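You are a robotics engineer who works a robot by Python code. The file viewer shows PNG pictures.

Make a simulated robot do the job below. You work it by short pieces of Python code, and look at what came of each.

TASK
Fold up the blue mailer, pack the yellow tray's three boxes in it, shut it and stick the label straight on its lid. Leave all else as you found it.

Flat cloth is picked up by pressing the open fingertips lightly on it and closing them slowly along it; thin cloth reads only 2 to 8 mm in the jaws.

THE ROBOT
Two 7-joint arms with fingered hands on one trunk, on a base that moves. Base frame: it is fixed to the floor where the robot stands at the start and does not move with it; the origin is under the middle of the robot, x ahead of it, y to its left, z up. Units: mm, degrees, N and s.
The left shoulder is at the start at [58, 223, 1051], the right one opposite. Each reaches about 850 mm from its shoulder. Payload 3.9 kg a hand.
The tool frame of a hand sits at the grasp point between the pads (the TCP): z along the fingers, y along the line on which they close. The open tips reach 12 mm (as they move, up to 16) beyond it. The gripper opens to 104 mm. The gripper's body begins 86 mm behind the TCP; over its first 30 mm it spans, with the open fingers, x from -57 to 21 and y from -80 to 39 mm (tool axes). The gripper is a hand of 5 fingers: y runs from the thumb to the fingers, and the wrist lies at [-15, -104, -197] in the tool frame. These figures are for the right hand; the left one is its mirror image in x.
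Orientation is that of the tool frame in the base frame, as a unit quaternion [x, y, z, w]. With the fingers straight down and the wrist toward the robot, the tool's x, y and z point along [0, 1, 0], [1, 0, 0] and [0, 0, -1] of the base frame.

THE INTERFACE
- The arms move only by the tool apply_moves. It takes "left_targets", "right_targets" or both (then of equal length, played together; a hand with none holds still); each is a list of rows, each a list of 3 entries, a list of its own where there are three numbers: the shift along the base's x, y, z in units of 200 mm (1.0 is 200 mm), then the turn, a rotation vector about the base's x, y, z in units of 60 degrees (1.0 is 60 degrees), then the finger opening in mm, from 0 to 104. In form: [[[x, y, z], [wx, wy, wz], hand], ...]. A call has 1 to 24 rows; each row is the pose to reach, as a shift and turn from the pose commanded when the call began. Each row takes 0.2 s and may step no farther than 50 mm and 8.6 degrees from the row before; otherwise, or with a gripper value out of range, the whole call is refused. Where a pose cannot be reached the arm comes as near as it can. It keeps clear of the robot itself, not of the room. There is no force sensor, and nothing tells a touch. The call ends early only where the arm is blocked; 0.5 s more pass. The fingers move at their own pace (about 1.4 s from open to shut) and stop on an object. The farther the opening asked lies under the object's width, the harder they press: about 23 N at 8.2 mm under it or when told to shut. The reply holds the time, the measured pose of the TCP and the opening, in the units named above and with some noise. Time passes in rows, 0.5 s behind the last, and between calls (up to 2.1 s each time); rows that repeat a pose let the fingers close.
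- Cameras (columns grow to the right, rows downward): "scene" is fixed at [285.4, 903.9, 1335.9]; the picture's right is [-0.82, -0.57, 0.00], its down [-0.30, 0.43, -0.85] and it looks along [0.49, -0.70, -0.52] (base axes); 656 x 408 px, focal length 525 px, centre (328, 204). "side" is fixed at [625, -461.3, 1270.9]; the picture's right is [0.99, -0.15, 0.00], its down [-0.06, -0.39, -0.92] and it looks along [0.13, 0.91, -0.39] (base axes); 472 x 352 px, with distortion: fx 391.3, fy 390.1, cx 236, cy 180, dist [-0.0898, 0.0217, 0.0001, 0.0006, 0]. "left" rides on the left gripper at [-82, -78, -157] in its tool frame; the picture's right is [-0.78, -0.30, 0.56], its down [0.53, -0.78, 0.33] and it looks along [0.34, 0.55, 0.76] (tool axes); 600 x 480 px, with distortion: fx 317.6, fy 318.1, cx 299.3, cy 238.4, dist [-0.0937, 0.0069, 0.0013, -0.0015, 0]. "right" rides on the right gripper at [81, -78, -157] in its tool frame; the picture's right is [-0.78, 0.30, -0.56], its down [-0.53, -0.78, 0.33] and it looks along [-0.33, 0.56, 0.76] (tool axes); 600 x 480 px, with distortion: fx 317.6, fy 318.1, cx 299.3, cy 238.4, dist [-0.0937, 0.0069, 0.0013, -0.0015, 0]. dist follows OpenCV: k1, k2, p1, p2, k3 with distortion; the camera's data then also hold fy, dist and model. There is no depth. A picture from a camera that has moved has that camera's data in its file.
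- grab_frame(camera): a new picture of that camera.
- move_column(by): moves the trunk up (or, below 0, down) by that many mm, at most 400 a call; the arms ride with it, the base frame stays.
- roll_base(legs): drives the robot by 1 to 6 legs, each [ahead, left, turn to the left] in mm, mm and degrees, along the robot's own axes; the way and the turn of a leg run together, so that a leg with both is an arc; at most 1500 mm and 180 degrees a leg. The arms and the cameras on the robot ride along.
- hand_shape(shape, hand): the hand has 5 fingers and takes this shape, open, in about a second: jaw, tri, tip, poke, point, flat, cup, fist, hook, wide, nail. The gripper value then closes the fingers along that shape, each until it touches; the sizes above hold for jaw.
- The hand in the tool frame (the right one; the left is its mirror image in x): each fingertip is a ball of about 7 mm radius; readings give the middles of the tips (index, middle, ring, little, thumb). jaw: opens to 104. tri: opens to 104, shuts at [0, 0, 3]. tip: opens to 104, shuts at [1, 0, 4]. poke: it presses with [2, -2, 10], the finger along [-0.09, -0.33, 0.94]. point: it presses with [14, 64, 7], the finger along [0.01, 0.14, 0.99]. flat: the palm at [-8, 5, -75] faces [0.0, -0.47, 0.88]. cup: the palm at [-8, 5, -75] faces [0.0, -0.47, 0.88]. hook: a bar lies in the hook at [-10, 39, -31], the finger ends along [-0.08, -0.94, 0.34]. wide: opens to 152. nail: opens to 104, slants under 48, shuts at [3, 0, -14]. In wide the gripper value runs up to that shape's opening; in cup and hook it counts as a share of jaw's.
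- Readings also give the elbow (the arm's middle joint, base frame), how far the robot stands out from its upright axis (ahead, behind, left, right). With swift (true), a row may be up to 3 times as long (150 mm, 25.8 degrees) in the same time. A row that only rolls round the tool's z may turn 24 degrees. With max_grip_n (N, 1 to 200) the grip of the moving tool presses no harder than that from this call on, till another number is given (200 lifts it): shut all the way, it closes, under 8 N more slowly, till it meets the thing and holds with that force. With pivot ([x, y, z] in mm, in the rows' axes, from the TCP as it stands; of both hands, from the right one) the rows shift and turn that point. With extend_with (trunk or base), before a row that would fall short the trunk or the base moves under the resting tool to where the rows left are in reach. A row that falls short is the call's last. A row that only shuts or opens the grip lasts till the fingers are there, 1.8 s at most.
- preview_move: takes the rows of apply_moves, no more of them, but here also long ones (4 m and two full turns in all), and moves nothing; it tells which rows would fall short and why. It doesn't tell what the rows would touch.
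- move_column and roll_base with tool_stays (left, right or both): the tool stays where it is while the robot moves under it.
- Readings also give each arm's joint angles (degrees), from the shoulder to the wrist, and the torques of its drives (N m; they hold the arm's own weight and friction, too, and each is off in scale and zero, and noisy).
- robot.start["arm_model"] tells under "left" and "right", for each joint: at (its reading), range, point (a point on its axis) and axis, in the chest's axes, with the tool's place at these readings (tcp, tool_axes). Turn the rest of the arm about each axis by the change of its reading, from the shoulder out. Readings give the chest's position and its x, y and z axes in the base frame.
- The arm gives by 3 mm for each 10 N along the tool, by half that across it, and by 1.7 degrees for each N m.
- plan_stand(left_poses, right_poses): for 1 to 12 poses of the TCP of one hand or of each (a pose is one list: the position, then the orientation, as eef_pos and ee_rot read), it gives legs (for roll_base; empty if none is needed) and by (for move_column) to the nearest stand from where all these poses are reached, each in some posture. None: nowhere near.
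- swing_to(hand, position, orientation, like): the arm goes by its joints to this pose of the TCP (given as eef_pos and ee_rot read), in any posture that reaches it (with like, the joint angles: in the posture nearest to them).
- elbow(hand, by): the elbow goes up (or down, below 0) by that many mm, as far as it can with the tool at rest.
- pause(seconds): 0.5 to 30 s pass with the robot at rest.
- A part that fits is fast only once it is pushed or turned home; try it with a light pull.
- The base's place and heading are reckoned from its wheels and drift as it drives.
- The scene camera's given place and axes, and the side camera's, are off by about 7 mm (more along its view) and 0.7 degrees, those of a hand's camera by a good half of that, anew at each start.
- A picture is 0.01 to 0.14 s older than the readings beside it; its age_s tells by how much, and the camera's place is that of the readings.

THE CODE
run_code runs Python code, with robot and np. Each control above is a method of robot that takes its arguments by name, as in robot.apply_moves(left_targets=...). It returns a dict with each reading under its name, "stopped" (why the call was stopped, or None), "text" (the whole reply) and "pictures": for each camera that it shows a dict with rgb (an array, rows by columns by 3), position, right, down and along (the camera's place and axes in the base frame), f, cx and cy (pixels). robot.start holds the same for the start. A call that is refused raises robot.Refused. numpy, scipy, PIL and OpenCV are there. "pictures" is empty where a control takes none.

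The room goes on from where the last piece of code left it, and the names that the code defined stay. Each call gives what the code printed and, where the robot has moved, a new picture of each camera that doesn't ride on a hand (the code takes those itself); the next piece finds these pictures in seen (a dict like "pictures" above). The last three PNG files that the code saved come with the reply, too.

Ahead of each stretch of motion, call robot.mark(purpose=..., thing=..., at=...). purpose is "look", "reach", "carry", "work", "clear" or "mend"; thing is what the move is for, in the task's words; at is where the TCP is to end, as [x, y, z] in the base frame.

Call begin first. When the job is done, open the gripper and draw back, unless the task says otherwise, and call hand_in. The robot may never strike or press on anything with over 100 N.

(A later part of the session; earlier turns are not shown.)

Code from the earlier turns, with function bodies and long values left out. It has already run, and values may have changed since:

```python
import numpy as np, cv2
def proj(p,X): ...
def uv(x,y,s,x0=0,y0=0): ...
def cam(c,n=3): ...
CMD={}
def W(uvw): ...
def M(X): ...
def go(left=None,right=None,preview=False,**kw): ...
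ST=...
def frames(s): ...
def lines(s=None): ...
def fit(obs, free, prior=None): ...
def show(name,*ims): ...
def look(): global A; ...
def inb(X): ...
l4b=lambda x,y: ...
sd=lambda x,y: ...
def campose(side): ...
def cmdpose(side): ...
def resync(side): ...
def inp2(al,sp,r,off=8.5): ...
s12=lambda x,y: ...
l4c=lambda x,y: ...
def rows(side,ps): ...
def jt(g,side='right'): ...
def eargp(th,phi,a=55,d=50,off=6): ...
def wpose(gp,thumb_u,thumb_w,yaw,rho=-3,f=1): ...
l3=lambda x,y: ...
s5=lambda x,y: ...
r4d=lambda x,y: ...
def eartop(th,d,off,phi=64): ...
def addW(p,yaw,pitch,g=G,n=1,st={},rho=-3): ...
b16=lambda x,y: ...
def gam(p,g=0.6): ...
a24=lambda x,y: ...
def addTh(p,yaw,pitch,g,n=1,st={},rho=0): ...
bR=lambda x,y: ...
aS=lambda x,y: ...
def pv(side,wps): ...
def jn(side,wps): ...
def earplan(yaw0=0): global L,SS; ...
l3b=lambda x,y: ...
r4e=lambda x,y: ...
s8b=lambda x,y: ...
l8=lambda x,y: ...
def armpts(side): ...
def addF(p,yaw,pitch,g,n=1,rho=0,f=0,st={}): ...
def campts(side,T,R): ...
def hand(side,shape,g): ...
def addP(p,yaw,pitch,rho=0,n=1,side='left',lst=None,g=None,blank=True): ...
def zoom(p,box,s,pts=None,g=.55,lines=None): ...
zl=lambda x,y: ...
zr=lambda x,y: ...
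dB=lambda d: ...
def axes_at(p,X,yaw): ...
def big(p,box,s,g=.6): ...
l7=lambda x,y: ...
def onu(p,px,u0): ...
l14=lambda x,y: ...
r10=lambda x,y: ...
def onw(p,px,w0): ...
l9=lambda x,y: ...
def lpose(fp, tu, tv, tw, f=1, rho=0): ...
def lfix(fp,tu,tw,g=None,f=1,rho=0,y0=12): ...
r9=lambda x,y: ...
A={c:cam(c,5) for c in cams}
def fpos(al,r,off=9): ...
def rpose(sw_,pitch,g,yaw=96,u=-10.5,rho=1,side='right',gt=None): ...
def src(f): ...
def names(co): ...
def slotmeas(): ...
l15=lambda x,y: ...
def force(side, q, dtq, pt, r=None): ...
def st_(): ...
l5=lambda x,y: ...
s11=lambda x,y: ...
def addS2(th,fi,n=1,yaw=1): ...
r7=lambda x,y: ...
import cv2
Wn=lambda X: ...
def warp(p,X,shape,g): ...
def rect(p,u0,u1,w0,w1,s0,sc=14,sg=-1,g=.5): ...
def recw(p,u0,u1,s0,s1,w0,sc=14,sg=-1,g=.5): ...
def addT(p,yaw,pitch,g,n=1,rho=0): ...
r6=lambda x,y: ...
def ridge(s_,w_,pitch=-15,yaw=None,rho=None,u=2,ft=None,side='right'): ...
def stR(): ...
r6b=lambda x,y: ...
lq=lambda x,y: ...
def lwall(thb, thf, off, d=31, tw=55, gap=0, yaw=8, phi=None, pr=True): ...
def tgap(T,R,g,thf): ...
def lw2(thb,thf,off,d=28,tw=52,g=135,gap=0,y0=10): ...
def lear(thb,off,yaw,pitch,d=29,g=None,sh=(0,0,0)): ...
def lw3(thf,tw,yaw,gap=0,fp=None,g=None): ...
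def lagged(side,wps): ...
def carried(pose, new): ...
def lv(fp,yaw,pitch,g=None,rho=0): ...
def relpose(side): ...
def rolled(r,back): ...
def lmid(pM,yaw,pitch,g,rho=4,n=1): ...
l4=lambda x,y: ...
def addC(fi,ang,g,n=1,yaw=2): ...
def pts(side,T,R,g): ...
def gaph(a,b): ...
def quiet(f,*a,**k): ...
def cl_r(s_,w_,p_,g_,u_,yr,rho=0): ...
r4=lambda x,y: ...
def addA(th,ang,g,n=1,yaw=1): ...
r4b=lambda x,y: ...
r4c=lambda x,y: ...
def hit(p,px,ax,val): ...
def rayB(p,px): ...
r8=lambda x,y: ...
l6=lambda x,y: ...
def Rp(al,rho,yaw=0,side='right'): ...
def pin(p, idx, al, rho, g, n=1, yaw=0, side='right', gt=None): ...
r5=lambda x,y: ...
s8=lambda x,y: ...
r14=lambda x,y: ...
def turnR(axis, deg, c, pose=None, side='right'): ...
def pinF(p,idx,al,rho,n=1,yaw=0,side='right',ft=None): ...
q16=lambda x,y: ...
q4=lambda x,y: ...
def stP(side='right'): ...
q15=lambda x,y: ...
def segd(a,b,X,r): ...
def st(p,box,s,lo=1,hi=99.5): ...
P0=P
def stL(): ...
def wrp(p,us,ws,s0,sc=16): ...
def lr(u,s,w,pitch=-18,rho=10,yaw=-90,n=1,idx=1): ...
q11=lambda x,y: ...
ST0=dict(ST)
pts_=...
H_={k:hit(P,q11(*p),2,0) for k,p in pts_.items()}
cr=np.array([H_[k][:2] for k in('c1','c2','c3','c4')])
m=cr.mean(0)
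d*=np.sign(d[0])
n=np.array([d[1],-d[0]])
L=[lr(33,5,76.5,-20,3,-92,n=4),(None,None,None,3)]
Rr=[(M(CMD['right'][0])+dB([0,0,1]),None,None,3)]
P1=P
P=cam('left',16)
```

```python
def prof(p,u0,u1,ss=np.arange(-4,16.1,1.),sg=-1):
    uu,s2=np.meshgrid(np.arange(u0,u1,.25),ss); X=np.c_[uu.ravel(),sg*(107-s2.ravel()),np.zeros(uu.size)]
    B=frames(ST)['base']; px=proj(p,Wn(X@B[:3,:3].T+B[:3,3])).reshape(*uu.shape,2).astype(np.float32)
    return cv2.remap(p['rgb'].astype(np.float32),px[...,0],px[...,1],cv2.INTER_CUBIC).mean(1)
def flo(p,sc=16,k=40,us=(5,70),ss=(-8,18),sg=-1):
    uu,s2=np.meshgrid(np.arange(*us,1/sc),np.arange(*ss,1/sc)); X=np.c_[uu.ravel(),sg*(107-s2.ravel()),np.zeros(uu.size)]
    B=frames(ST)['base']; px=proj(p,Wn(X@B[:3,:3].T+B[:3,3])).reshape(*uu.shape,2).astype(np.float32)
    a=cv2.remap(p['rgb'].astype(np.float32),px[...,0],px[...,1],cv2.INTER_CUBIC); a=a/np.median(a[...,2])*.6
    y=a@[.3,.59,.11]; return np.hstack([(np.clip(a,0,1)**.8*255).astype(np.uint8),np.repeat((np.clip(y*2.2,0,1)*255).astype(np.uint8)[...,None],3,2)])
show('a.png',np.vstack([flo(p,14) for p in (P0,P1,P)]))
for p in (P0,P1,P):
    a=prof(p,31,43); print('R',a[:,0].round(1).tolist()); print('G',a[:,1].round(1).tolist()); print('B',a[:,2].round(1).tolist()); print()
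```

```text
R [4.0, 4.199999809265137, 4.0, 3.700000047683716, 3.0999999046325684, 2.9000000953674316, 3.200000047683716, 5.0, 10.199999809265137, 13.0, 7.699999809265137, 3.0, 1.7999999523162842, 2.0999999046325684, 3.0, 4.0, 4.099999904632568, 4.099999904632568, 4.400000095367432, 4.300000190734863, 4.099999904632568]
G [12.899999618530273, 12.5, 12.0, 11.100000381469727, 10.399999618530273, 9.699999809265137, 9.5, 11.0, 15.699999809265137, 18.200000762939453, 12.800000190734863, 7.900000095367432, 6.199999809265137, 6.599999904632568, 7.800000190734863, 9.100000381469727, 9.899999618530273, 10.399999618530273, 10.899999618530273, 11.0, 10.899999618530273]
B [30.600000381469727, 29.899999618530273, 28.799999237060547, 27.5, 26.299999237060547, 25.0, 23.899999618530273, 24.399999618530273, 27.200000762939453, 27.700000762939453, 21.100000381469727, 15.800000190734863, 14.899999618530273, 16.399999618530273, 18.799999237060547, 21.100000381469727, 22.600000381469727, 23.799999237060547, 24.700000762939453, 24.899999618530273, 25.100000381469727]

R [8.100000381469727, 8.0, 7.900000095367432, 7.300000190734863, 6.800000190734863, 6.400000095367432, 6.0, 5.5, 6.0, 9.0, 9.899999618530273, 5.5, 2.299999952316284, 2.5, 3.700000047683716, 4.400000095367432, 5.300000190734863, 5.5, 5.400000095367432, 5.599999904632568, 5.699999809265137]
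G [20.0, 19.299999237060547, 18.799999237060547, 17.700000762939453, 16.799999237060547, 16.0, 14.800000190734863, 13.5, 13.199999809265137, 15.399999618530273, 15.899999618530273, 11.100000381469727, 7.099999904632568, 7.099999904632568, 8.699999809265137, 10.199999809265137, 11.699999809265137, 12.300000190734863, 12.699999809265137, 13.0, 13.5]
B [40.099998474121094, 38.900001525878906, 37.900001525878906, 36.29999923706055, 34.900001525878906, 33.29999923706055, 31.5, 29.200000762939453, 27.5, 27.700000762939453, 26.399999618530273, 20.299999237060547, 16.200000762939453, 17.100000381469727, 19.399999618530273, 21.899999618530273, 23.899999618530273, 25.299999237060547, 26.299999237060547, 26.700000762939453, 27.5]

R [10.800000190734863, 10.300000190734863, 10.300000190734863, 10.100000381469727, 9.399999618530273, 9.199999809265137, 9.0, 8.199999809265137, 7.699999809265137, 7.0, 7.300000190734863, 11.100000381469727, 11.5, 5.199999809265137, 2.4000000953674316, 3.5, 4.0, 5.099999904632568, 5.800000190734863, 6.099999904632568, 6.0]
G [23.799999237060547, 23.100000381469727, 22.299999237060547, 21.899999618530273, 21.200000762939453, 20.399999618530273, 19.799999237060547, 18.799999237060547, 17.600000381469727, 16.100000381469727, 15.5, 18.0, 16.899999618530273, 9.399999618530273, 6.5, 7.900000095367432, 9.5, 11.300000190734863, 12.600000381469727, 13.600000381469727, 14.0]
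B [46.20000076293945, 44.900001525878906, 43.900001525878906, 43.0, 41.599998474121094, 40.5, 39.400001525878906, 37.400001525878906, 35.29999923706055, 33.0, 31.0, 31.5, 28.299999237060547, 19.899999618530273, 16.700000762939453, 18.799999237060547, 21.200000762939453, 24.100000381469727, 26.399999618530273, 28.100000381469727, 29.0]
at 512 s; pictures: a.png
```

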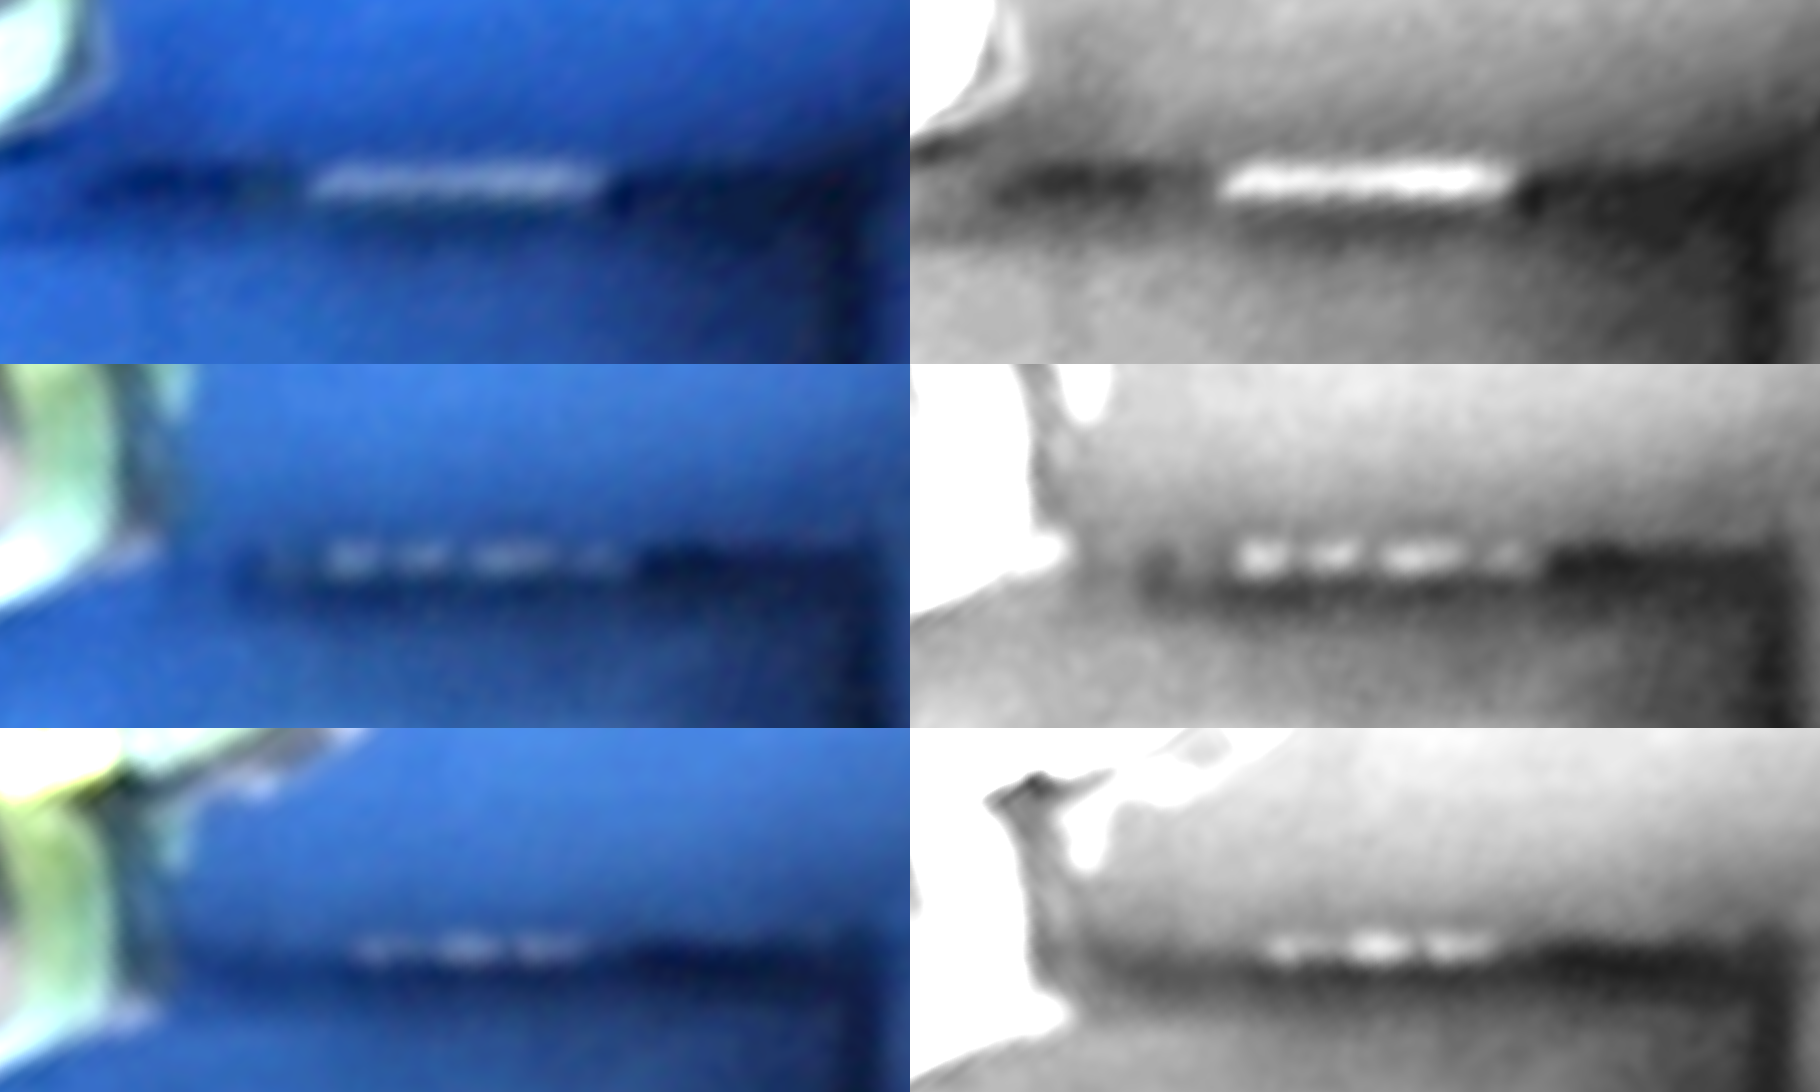

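```python
L=[lr(36,10.5,62,-20,3,-92,n=5),(None,None,None,1)]
go(left=L); look(); stP(); stL()
P2=P; P=cam('left',16)
show('a.png',st(P,(285,205,355,265),14),big(A['right'],(335,215,395,275),15,g=.35))
show('b.png',np.vstack([flo(p,14) for p in (P2,P)]))
```

```text
[[18.5, 10.1, 61.7], [36.0, 10.5, 62.0], [50.3, 8.8, 66.0], [66.6, 2.3, 84.8], [26.3, 119.4, 102.3]]
left tcp [103.4  -42.48  88.81] err [1.24 0.71 5.51] 0.9deg g 98.3 q [ 90.  -9. -95.  28. 108. -75. -66.] tq [15.51, -3.66, 2.53, 0.6, 0.61, 0.64, -0.11]
   tips [[91.0, -91.3, 67.1], [106.7, -94.0, 66.6], [120.4, -100.2, 71.4], [135.7, -108.6, 90.2], [112.0, 13.2, 106.0]]
right tcp [  42.55 -100.41   31.11] err [-1.34  0.41  1.09] 0.3deg g 12.3 q [ 43.  43. -55. 104.  56. -37. -46.] tq [10.63, 4.42, 3.59, 5.13, 0.23, 0.75, 0.19]
   tips [[41.5, -86.4, 26.4], [54.8, -89.1, 36.2], [65.0, -91.0, 49.2], [68.1, -94.6, 68.6], [44.2, -110.8, 29.4]]
  >> left joints allow a turn about the tool's z of: [0.0, -140.0]
[[-28.3, 11.7, 27.4], [-14.8, 11.0, 37.2], [-4.3, 10.6, 50.2], [-0.8, 7.5, 69.6], [-22.1, -12.0, 30.4]] [[6.2, 12.9, 3.8], [-10.5, 13.2, 4.3], [-26.7, 14.4, 0.5], [-41.5, 14.2, -12.8], [-2.1, -10.3, 1.8]]
F (array([ 2. , -1. ,  3.5]), array([-0.4,  0.3, -0.5,  0.5, -0.4,  0.3, -0.1]))
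L [[21.4, 14.1, 68.1], [37.3, 13.7, 67.6], [51.8, 9.6, 72.4], [68.1, 3.5, 91.2], [27.0, 120.6, 107.0]] [[-5.0, 54.5, 3.7], [10.9, 54.9, 5.0], [25.7, 57.1, 0.0], [43.2, 56.5, -18.8], [-0.2, -58.9, 2.3]]
FL (array([ 0.6,  2.9, 11.6]), array([ 0.9, -1.6, -2.5, -1.5,  0.2, -0.1,  0. ]))
at 514 s; pictures: scene, side, a.png, b.png
```

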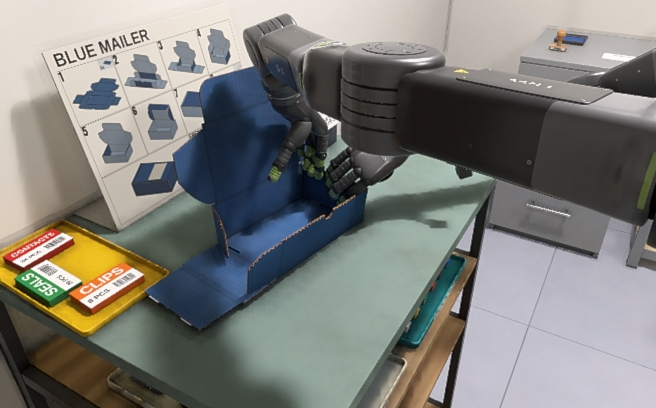

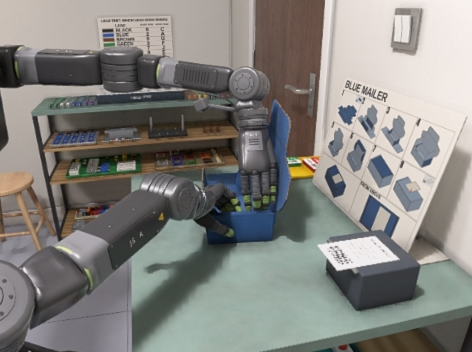

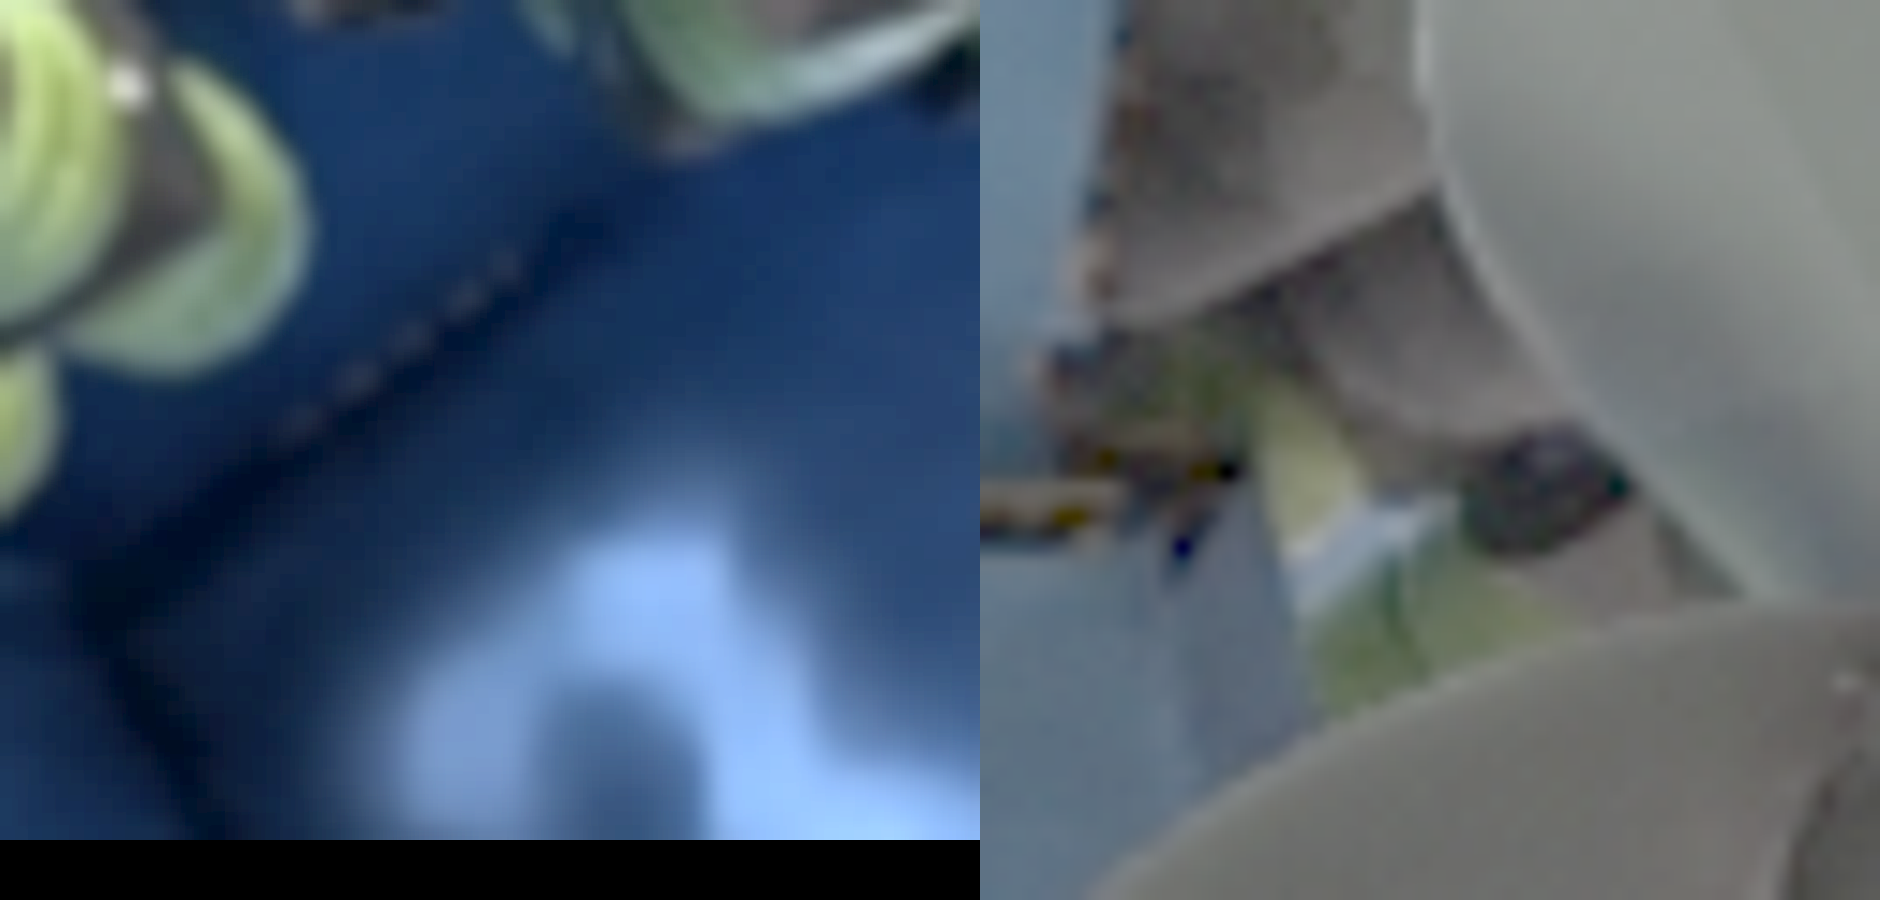

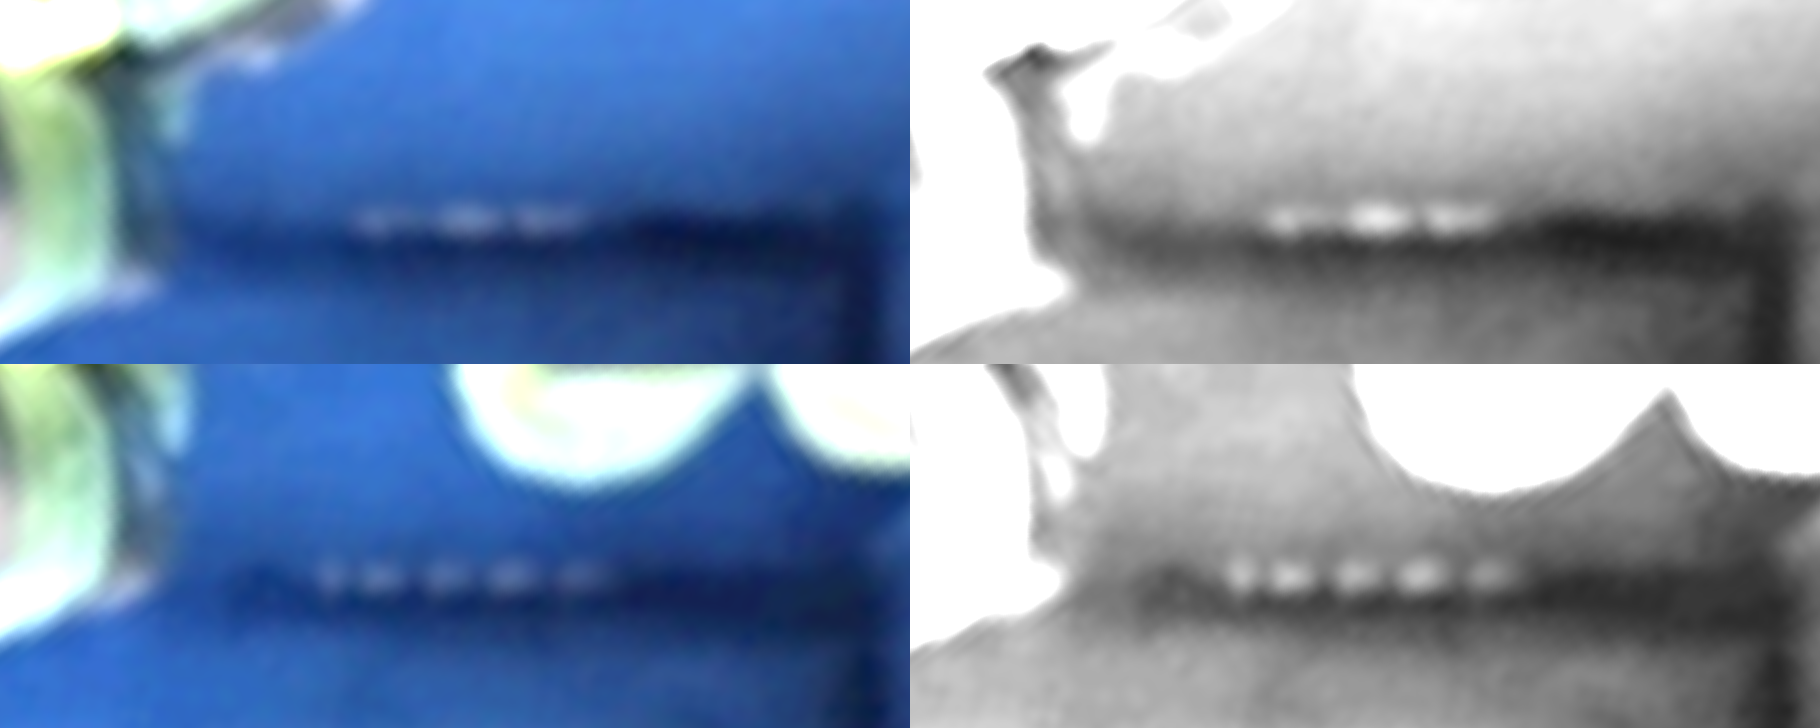

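```python
show('a.png',big(A['scene'],(135,55,385,345),4,g=.7),big(A['side'],(190,90,310,255),7,g=.6))
show('b.png',big(P,(40,100,600,480),3,g=.5))
show('l.png',big(A['right'],(200,30,560,440),3,g=.45))
```

```text
at 514 s; pictures: a.png, b.png, l.png
```

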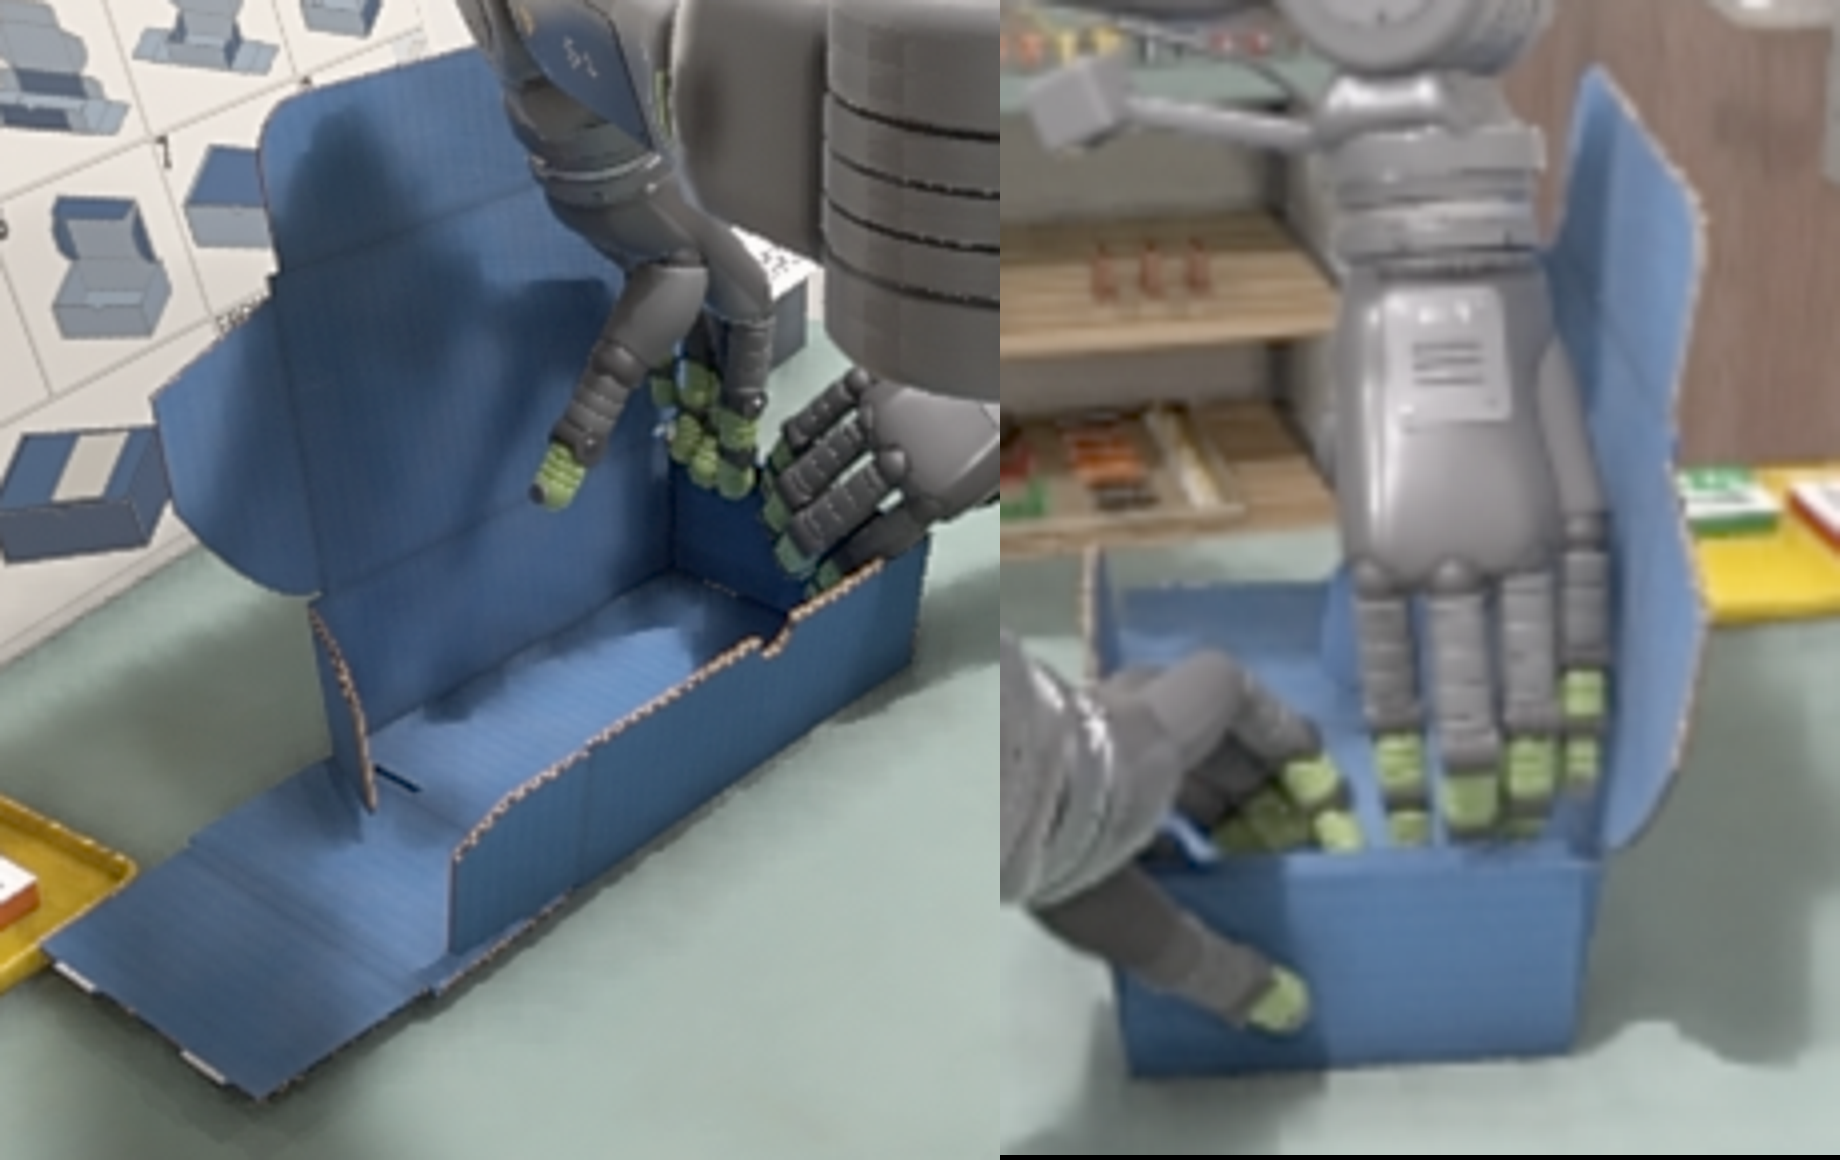

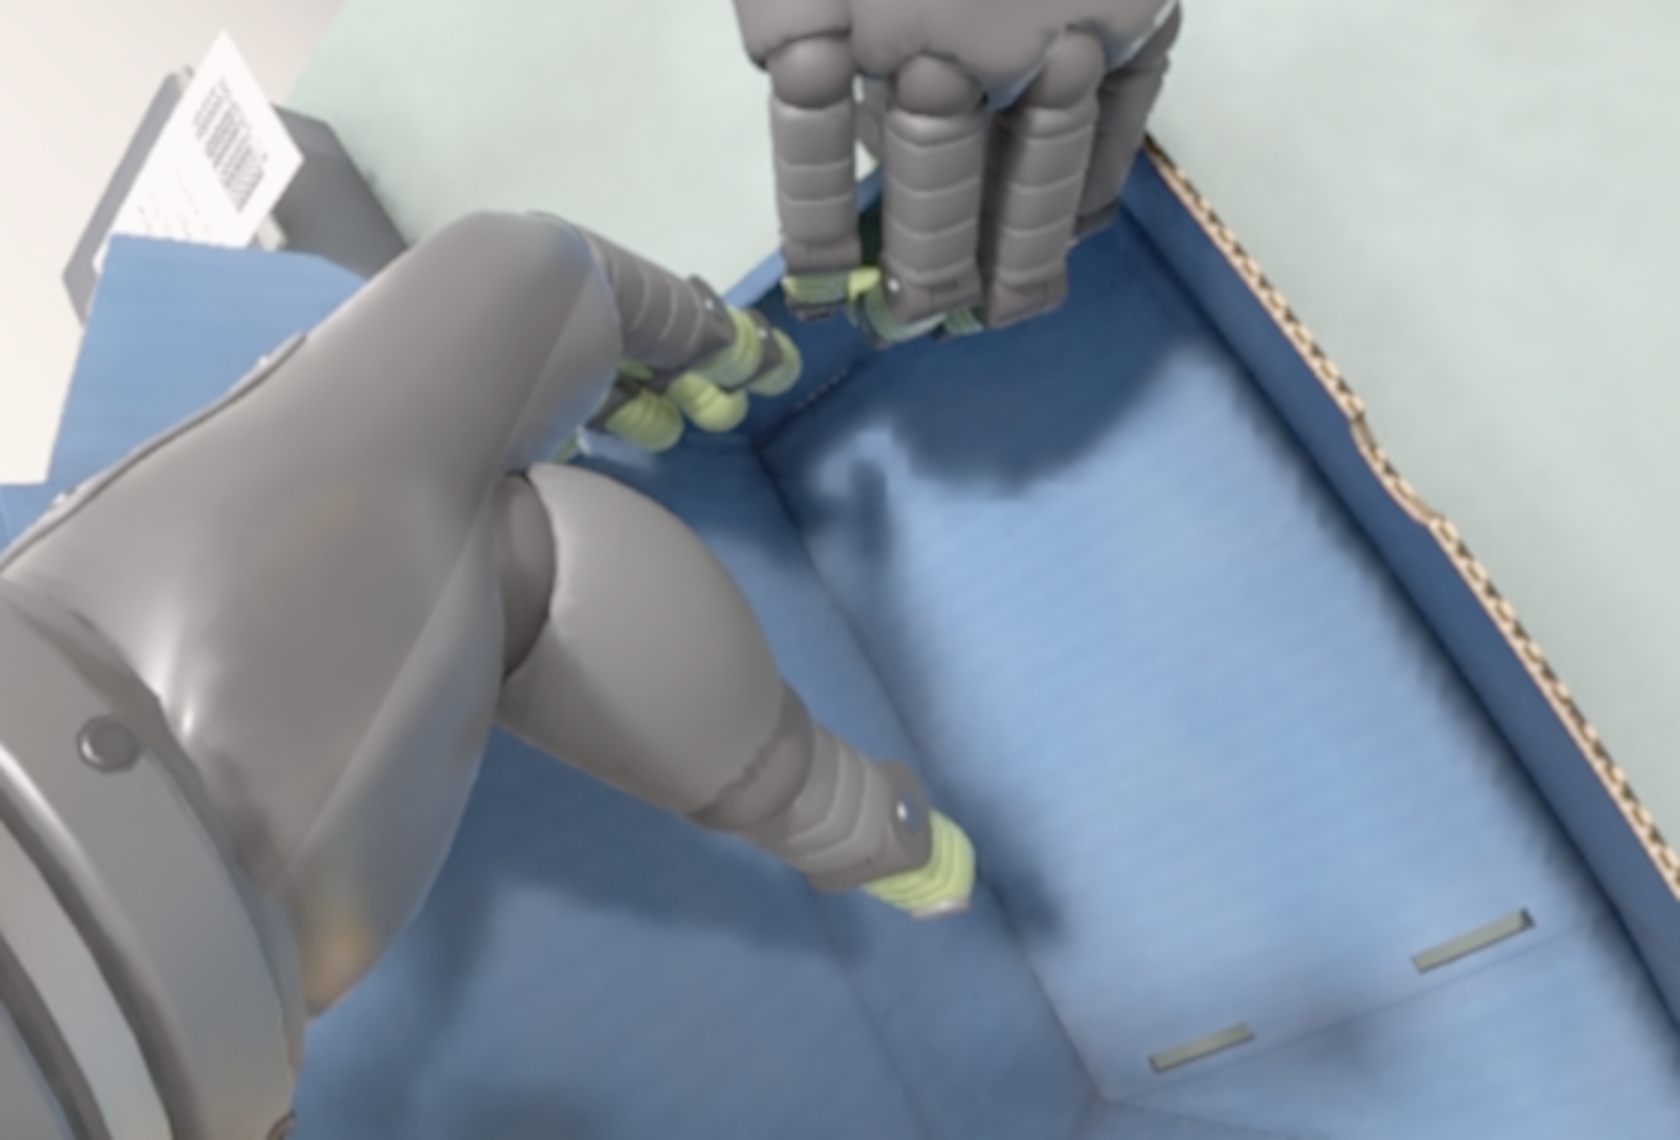

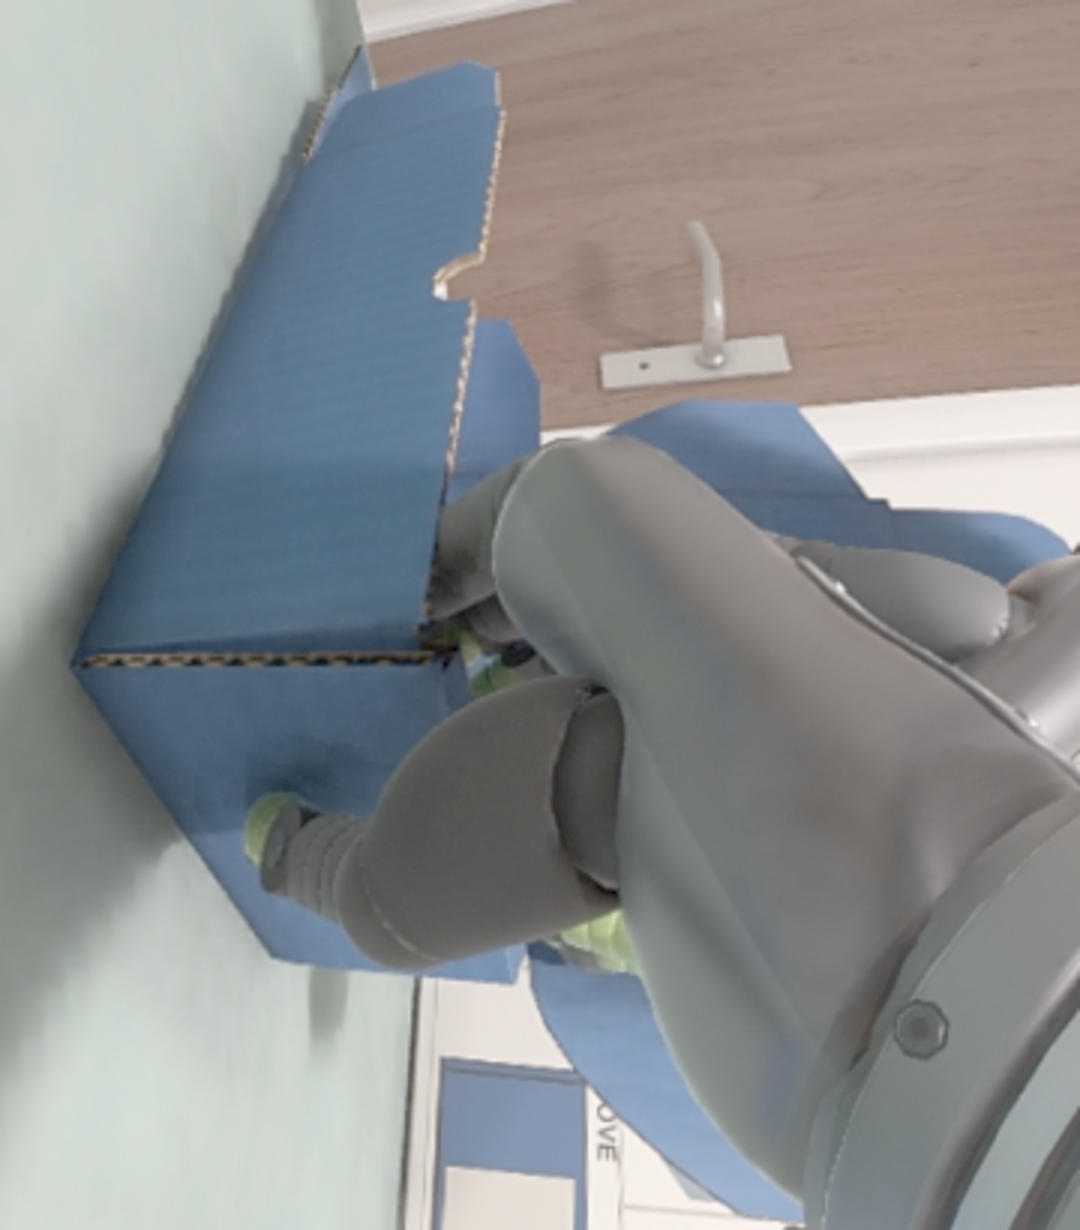

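```python
Sc=A['scene']; Sd=A['side']; Rc=A['right']
sc4=lambda x,y:np.array(uv(x,y,4,135,55)); sd7=lambda x,y:np.array(uv(x-1000,y,7,190,90)); l3_=lambda x,y:np.array(uv(x,y,3,40,100)); r3_=lambda x,y:np.array(uv(x,y,3,200,30))
obs=[(Sc,sc4(43,945),'inL',(60,248)),(Sc,sc4(262,1097),'inL',(-60,248)),(Sc,sc4(153,398),'dustL',(236,155.3)),(Sc,sc4(455,853),'earLF',(-116.5,166.7)),(Sc,sc4(450,955),'earLF',(-72,166.7)),(Sc,sc4(757,640),'front',(-134,11,-1)),(Sc,sc4(672,568),'base',(67,-100)),
(Sc,sc4(372,810),'earLB',(71,166.7)),(Sc,sc4(362,720),'earLB',(116.5,166.7)),
(Sd,sd7(1130,1078),'outR',(-68,-107,-2)),(Sd,sd7(1570,1055),'outR',(68,-107,-2)),(Sd,sd7(1597,65),'tuck',(326,73)),
(P,l3_(1415,960),'base',(-21.2,98.8)),(P,l3_(1533,924),'base',(-48.8,103.3)),(P,l3_(1148,1060),'base',(48.8,98.8)),(P,l3_(1253,1033),'base',(21.2,103.3)),(P,l3_(1357,410),'front',(-134,-11,-1)),(P,l3_(1436,515),'front',(-134,11,-1)),(P,l3_(112,235),'dustR',(236,-155.3)),
(Rc,r3_(73,665),'outR',(-68,-107,-2)),(Rc,r3_(272,958),'outR',(68,-107,-2)),(Rc,r3_(470,302),'front',(-134,-11,-2)),(Rc,r3_(480,258),'front',(-134,11,-2)),(Rc,r3_(797,405),'dustL',(236,155.3)),(Rc,r3_(360,46),'inL',(-60,248)),(Rc,r3_(512,322),'earLB',(116.5,166.7)),(Rc,r3_(440,665),'outR',(-68,-176,-2))]
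fit(obs,['u','v','w','roll','yaw','front','back','lid','outR','earLF','earLB'])
```

```text
{'u': 84.8, 'v': 4.7, 'w': 3.6, 'roll': 3.0, 'yaw': -8.4, 'front': 85.2, 'back': 84.0, 'lid': -0.3, 'outR': 91.8, 'earLF': 4.3, 'earLB': 65.1} res [[-2.3, -3.3], [-1.3, -3.1], [-0.7, 0.7], [-1.3, 1.6], [-0.5, 0.9], [-0.1, 1.3], [-1.7, 1.2], [0.7, 2.3], [-0.9, -1.6], [-0.3, 0.1], [1.0, 0.1], [0.3, 0.3], [-0.6, -2.8], [1.7, -1.2], [1.4, -2.2], [2.2, 0.3], [1.4, 0.4], [1.0, 0.4], [7.1, -0.3], [0.5, 2.8], [1.9, 1.9], [0.8, 2.0], [0.2, 0.3], [-0.6, 1.6], [7.9, -1.0], [-0.9, 0.9], [1.3, 0.2]]
at 514 s; pictures: none, as the robot has not moved
```

```python
ST.update(u=84,v=3.2,w=0,roll=0,outR=90)
L=[lr(35,11,84,-20,3,-92,n=3),lr(33,2,83,-20,3,-92,n=2),lr(33,2,78.5,-20,3,-92,n=1),lr(35,4.8,65,-20,3,-92,n=4),(None,None,None,1)]
robot.mark(purpose='mend',thing='blue mailer right side wall: press its top down',at=[float(x) for x in W(L[-2][0])])
go(left=L); look(); stP(); stL()
P3=P; P=cam('left',16)
show('a.png',st(P,(285,205,355,265),14),big(A['right'],(335,215,395,275),15,g=.35))
show('b.png',np.vstack([flo(p,14) for p in (P3,P)]))
```

```text
[[17.5, 10.6, 83.7], [35.0, 11.0, 84.0], [49.3, 9.3, 88.0], [65.6, 2.8, 106.8], [25.3, 119.9, 124.3]]
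[[15.5, 1.6, 82.7], [33.0, 2.0, 83.0], [47.3, 0.3, 87.0], [63.6, -6.2, 105.8], [23.3, 110.9, 123.3]]
[[15.5, 1.6, 78.2], [33.0, 2.0, 78.5], [47.3, 0.3, 82.5], [63.6, -6.2, 101.3], [23.3, 110.9, 118.8]]
[[17.5, 4.4, 64.7], [35.0, 4.8, 65.0], [49.3, 3.1, 69.0], [65.6, -3.4, 87.8], [25.3, 113.7, 105.3]]
left tcp [ 99.16 -49.84  97.51] err [-1.86 -0.63 11.21] 2.1deg g 100.3 q [ 90. -10. -93.  27. 107. -76. -66.] tq [8.99, -1.64, -0.37, 0.8, -0.71, 0.67, -0.33]
   tips [[85.5, -100.6, 76.9], [101.7, -104.7, 76.2], [115.8, -108.0, 81.2], [131.2, -116.0, 100.0], [108.1, 6.2, 113.5]]
right tcp [  42.43 -100.6    30.81] err [-1.45  0.21  0.79] 0.3deg g 12.3 q [ 43.  43. -55. 104.  56. -37. -46.] tq [11.28, 3.56, 4.32, 6.3, 0.47, 0.82, 0.18]
   tips [[41.4, -86.6, 26.1], [54.6, -89.3, 35.9], [64.9, -91.2, 48.9], [68.0, -94.8, 68.3], [44.1, -111.0, 29.1]]
  >> left joints allow a turn about the tool's z of: [0.0, -140.0]
[[-29.1, 12.0, 27.1], [-15.6, 11.2, 36.9], [-5.2, 10.8, 49.9], [-1.6, 7.7, 69.3], [-22.9, -11.8, 30.1]] [[6.2, 12.9, 3.8], [-10.5, 13.2, 4.3], [-26.7, 14.4, 0.5], [-41.5, 14.2, -12.8], [-2.1, -10.3, 1.8]]
F (array([ 4. , -1.4,  1.1]), array([-0.4,  0.1, -0.1,  0.4, -0.4,  0.1, -0.1]))
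L [[16.5, 4.5, 77.9], [33.2, 2.8, 77.2], [47.6, 1.6, 82.2], [64.0, -4.1, 101.0], [23.4, 113.5, 114.5]] [[-5.6, 56.1, 3.2], [11.1, 57.7, 4.3], [25.7, 57.1, 0.0], [43.2, 56.5, -18.8], [-0.2, -58.9, 2.3]]
FL (array([-1.5,  2.4, 24.1]), array([ 0.7, -0.8, -2.4, -0.5,  0.4,  0. , -0.1]))
at 516 s; pictures: scene, side, a.png, b.png
```

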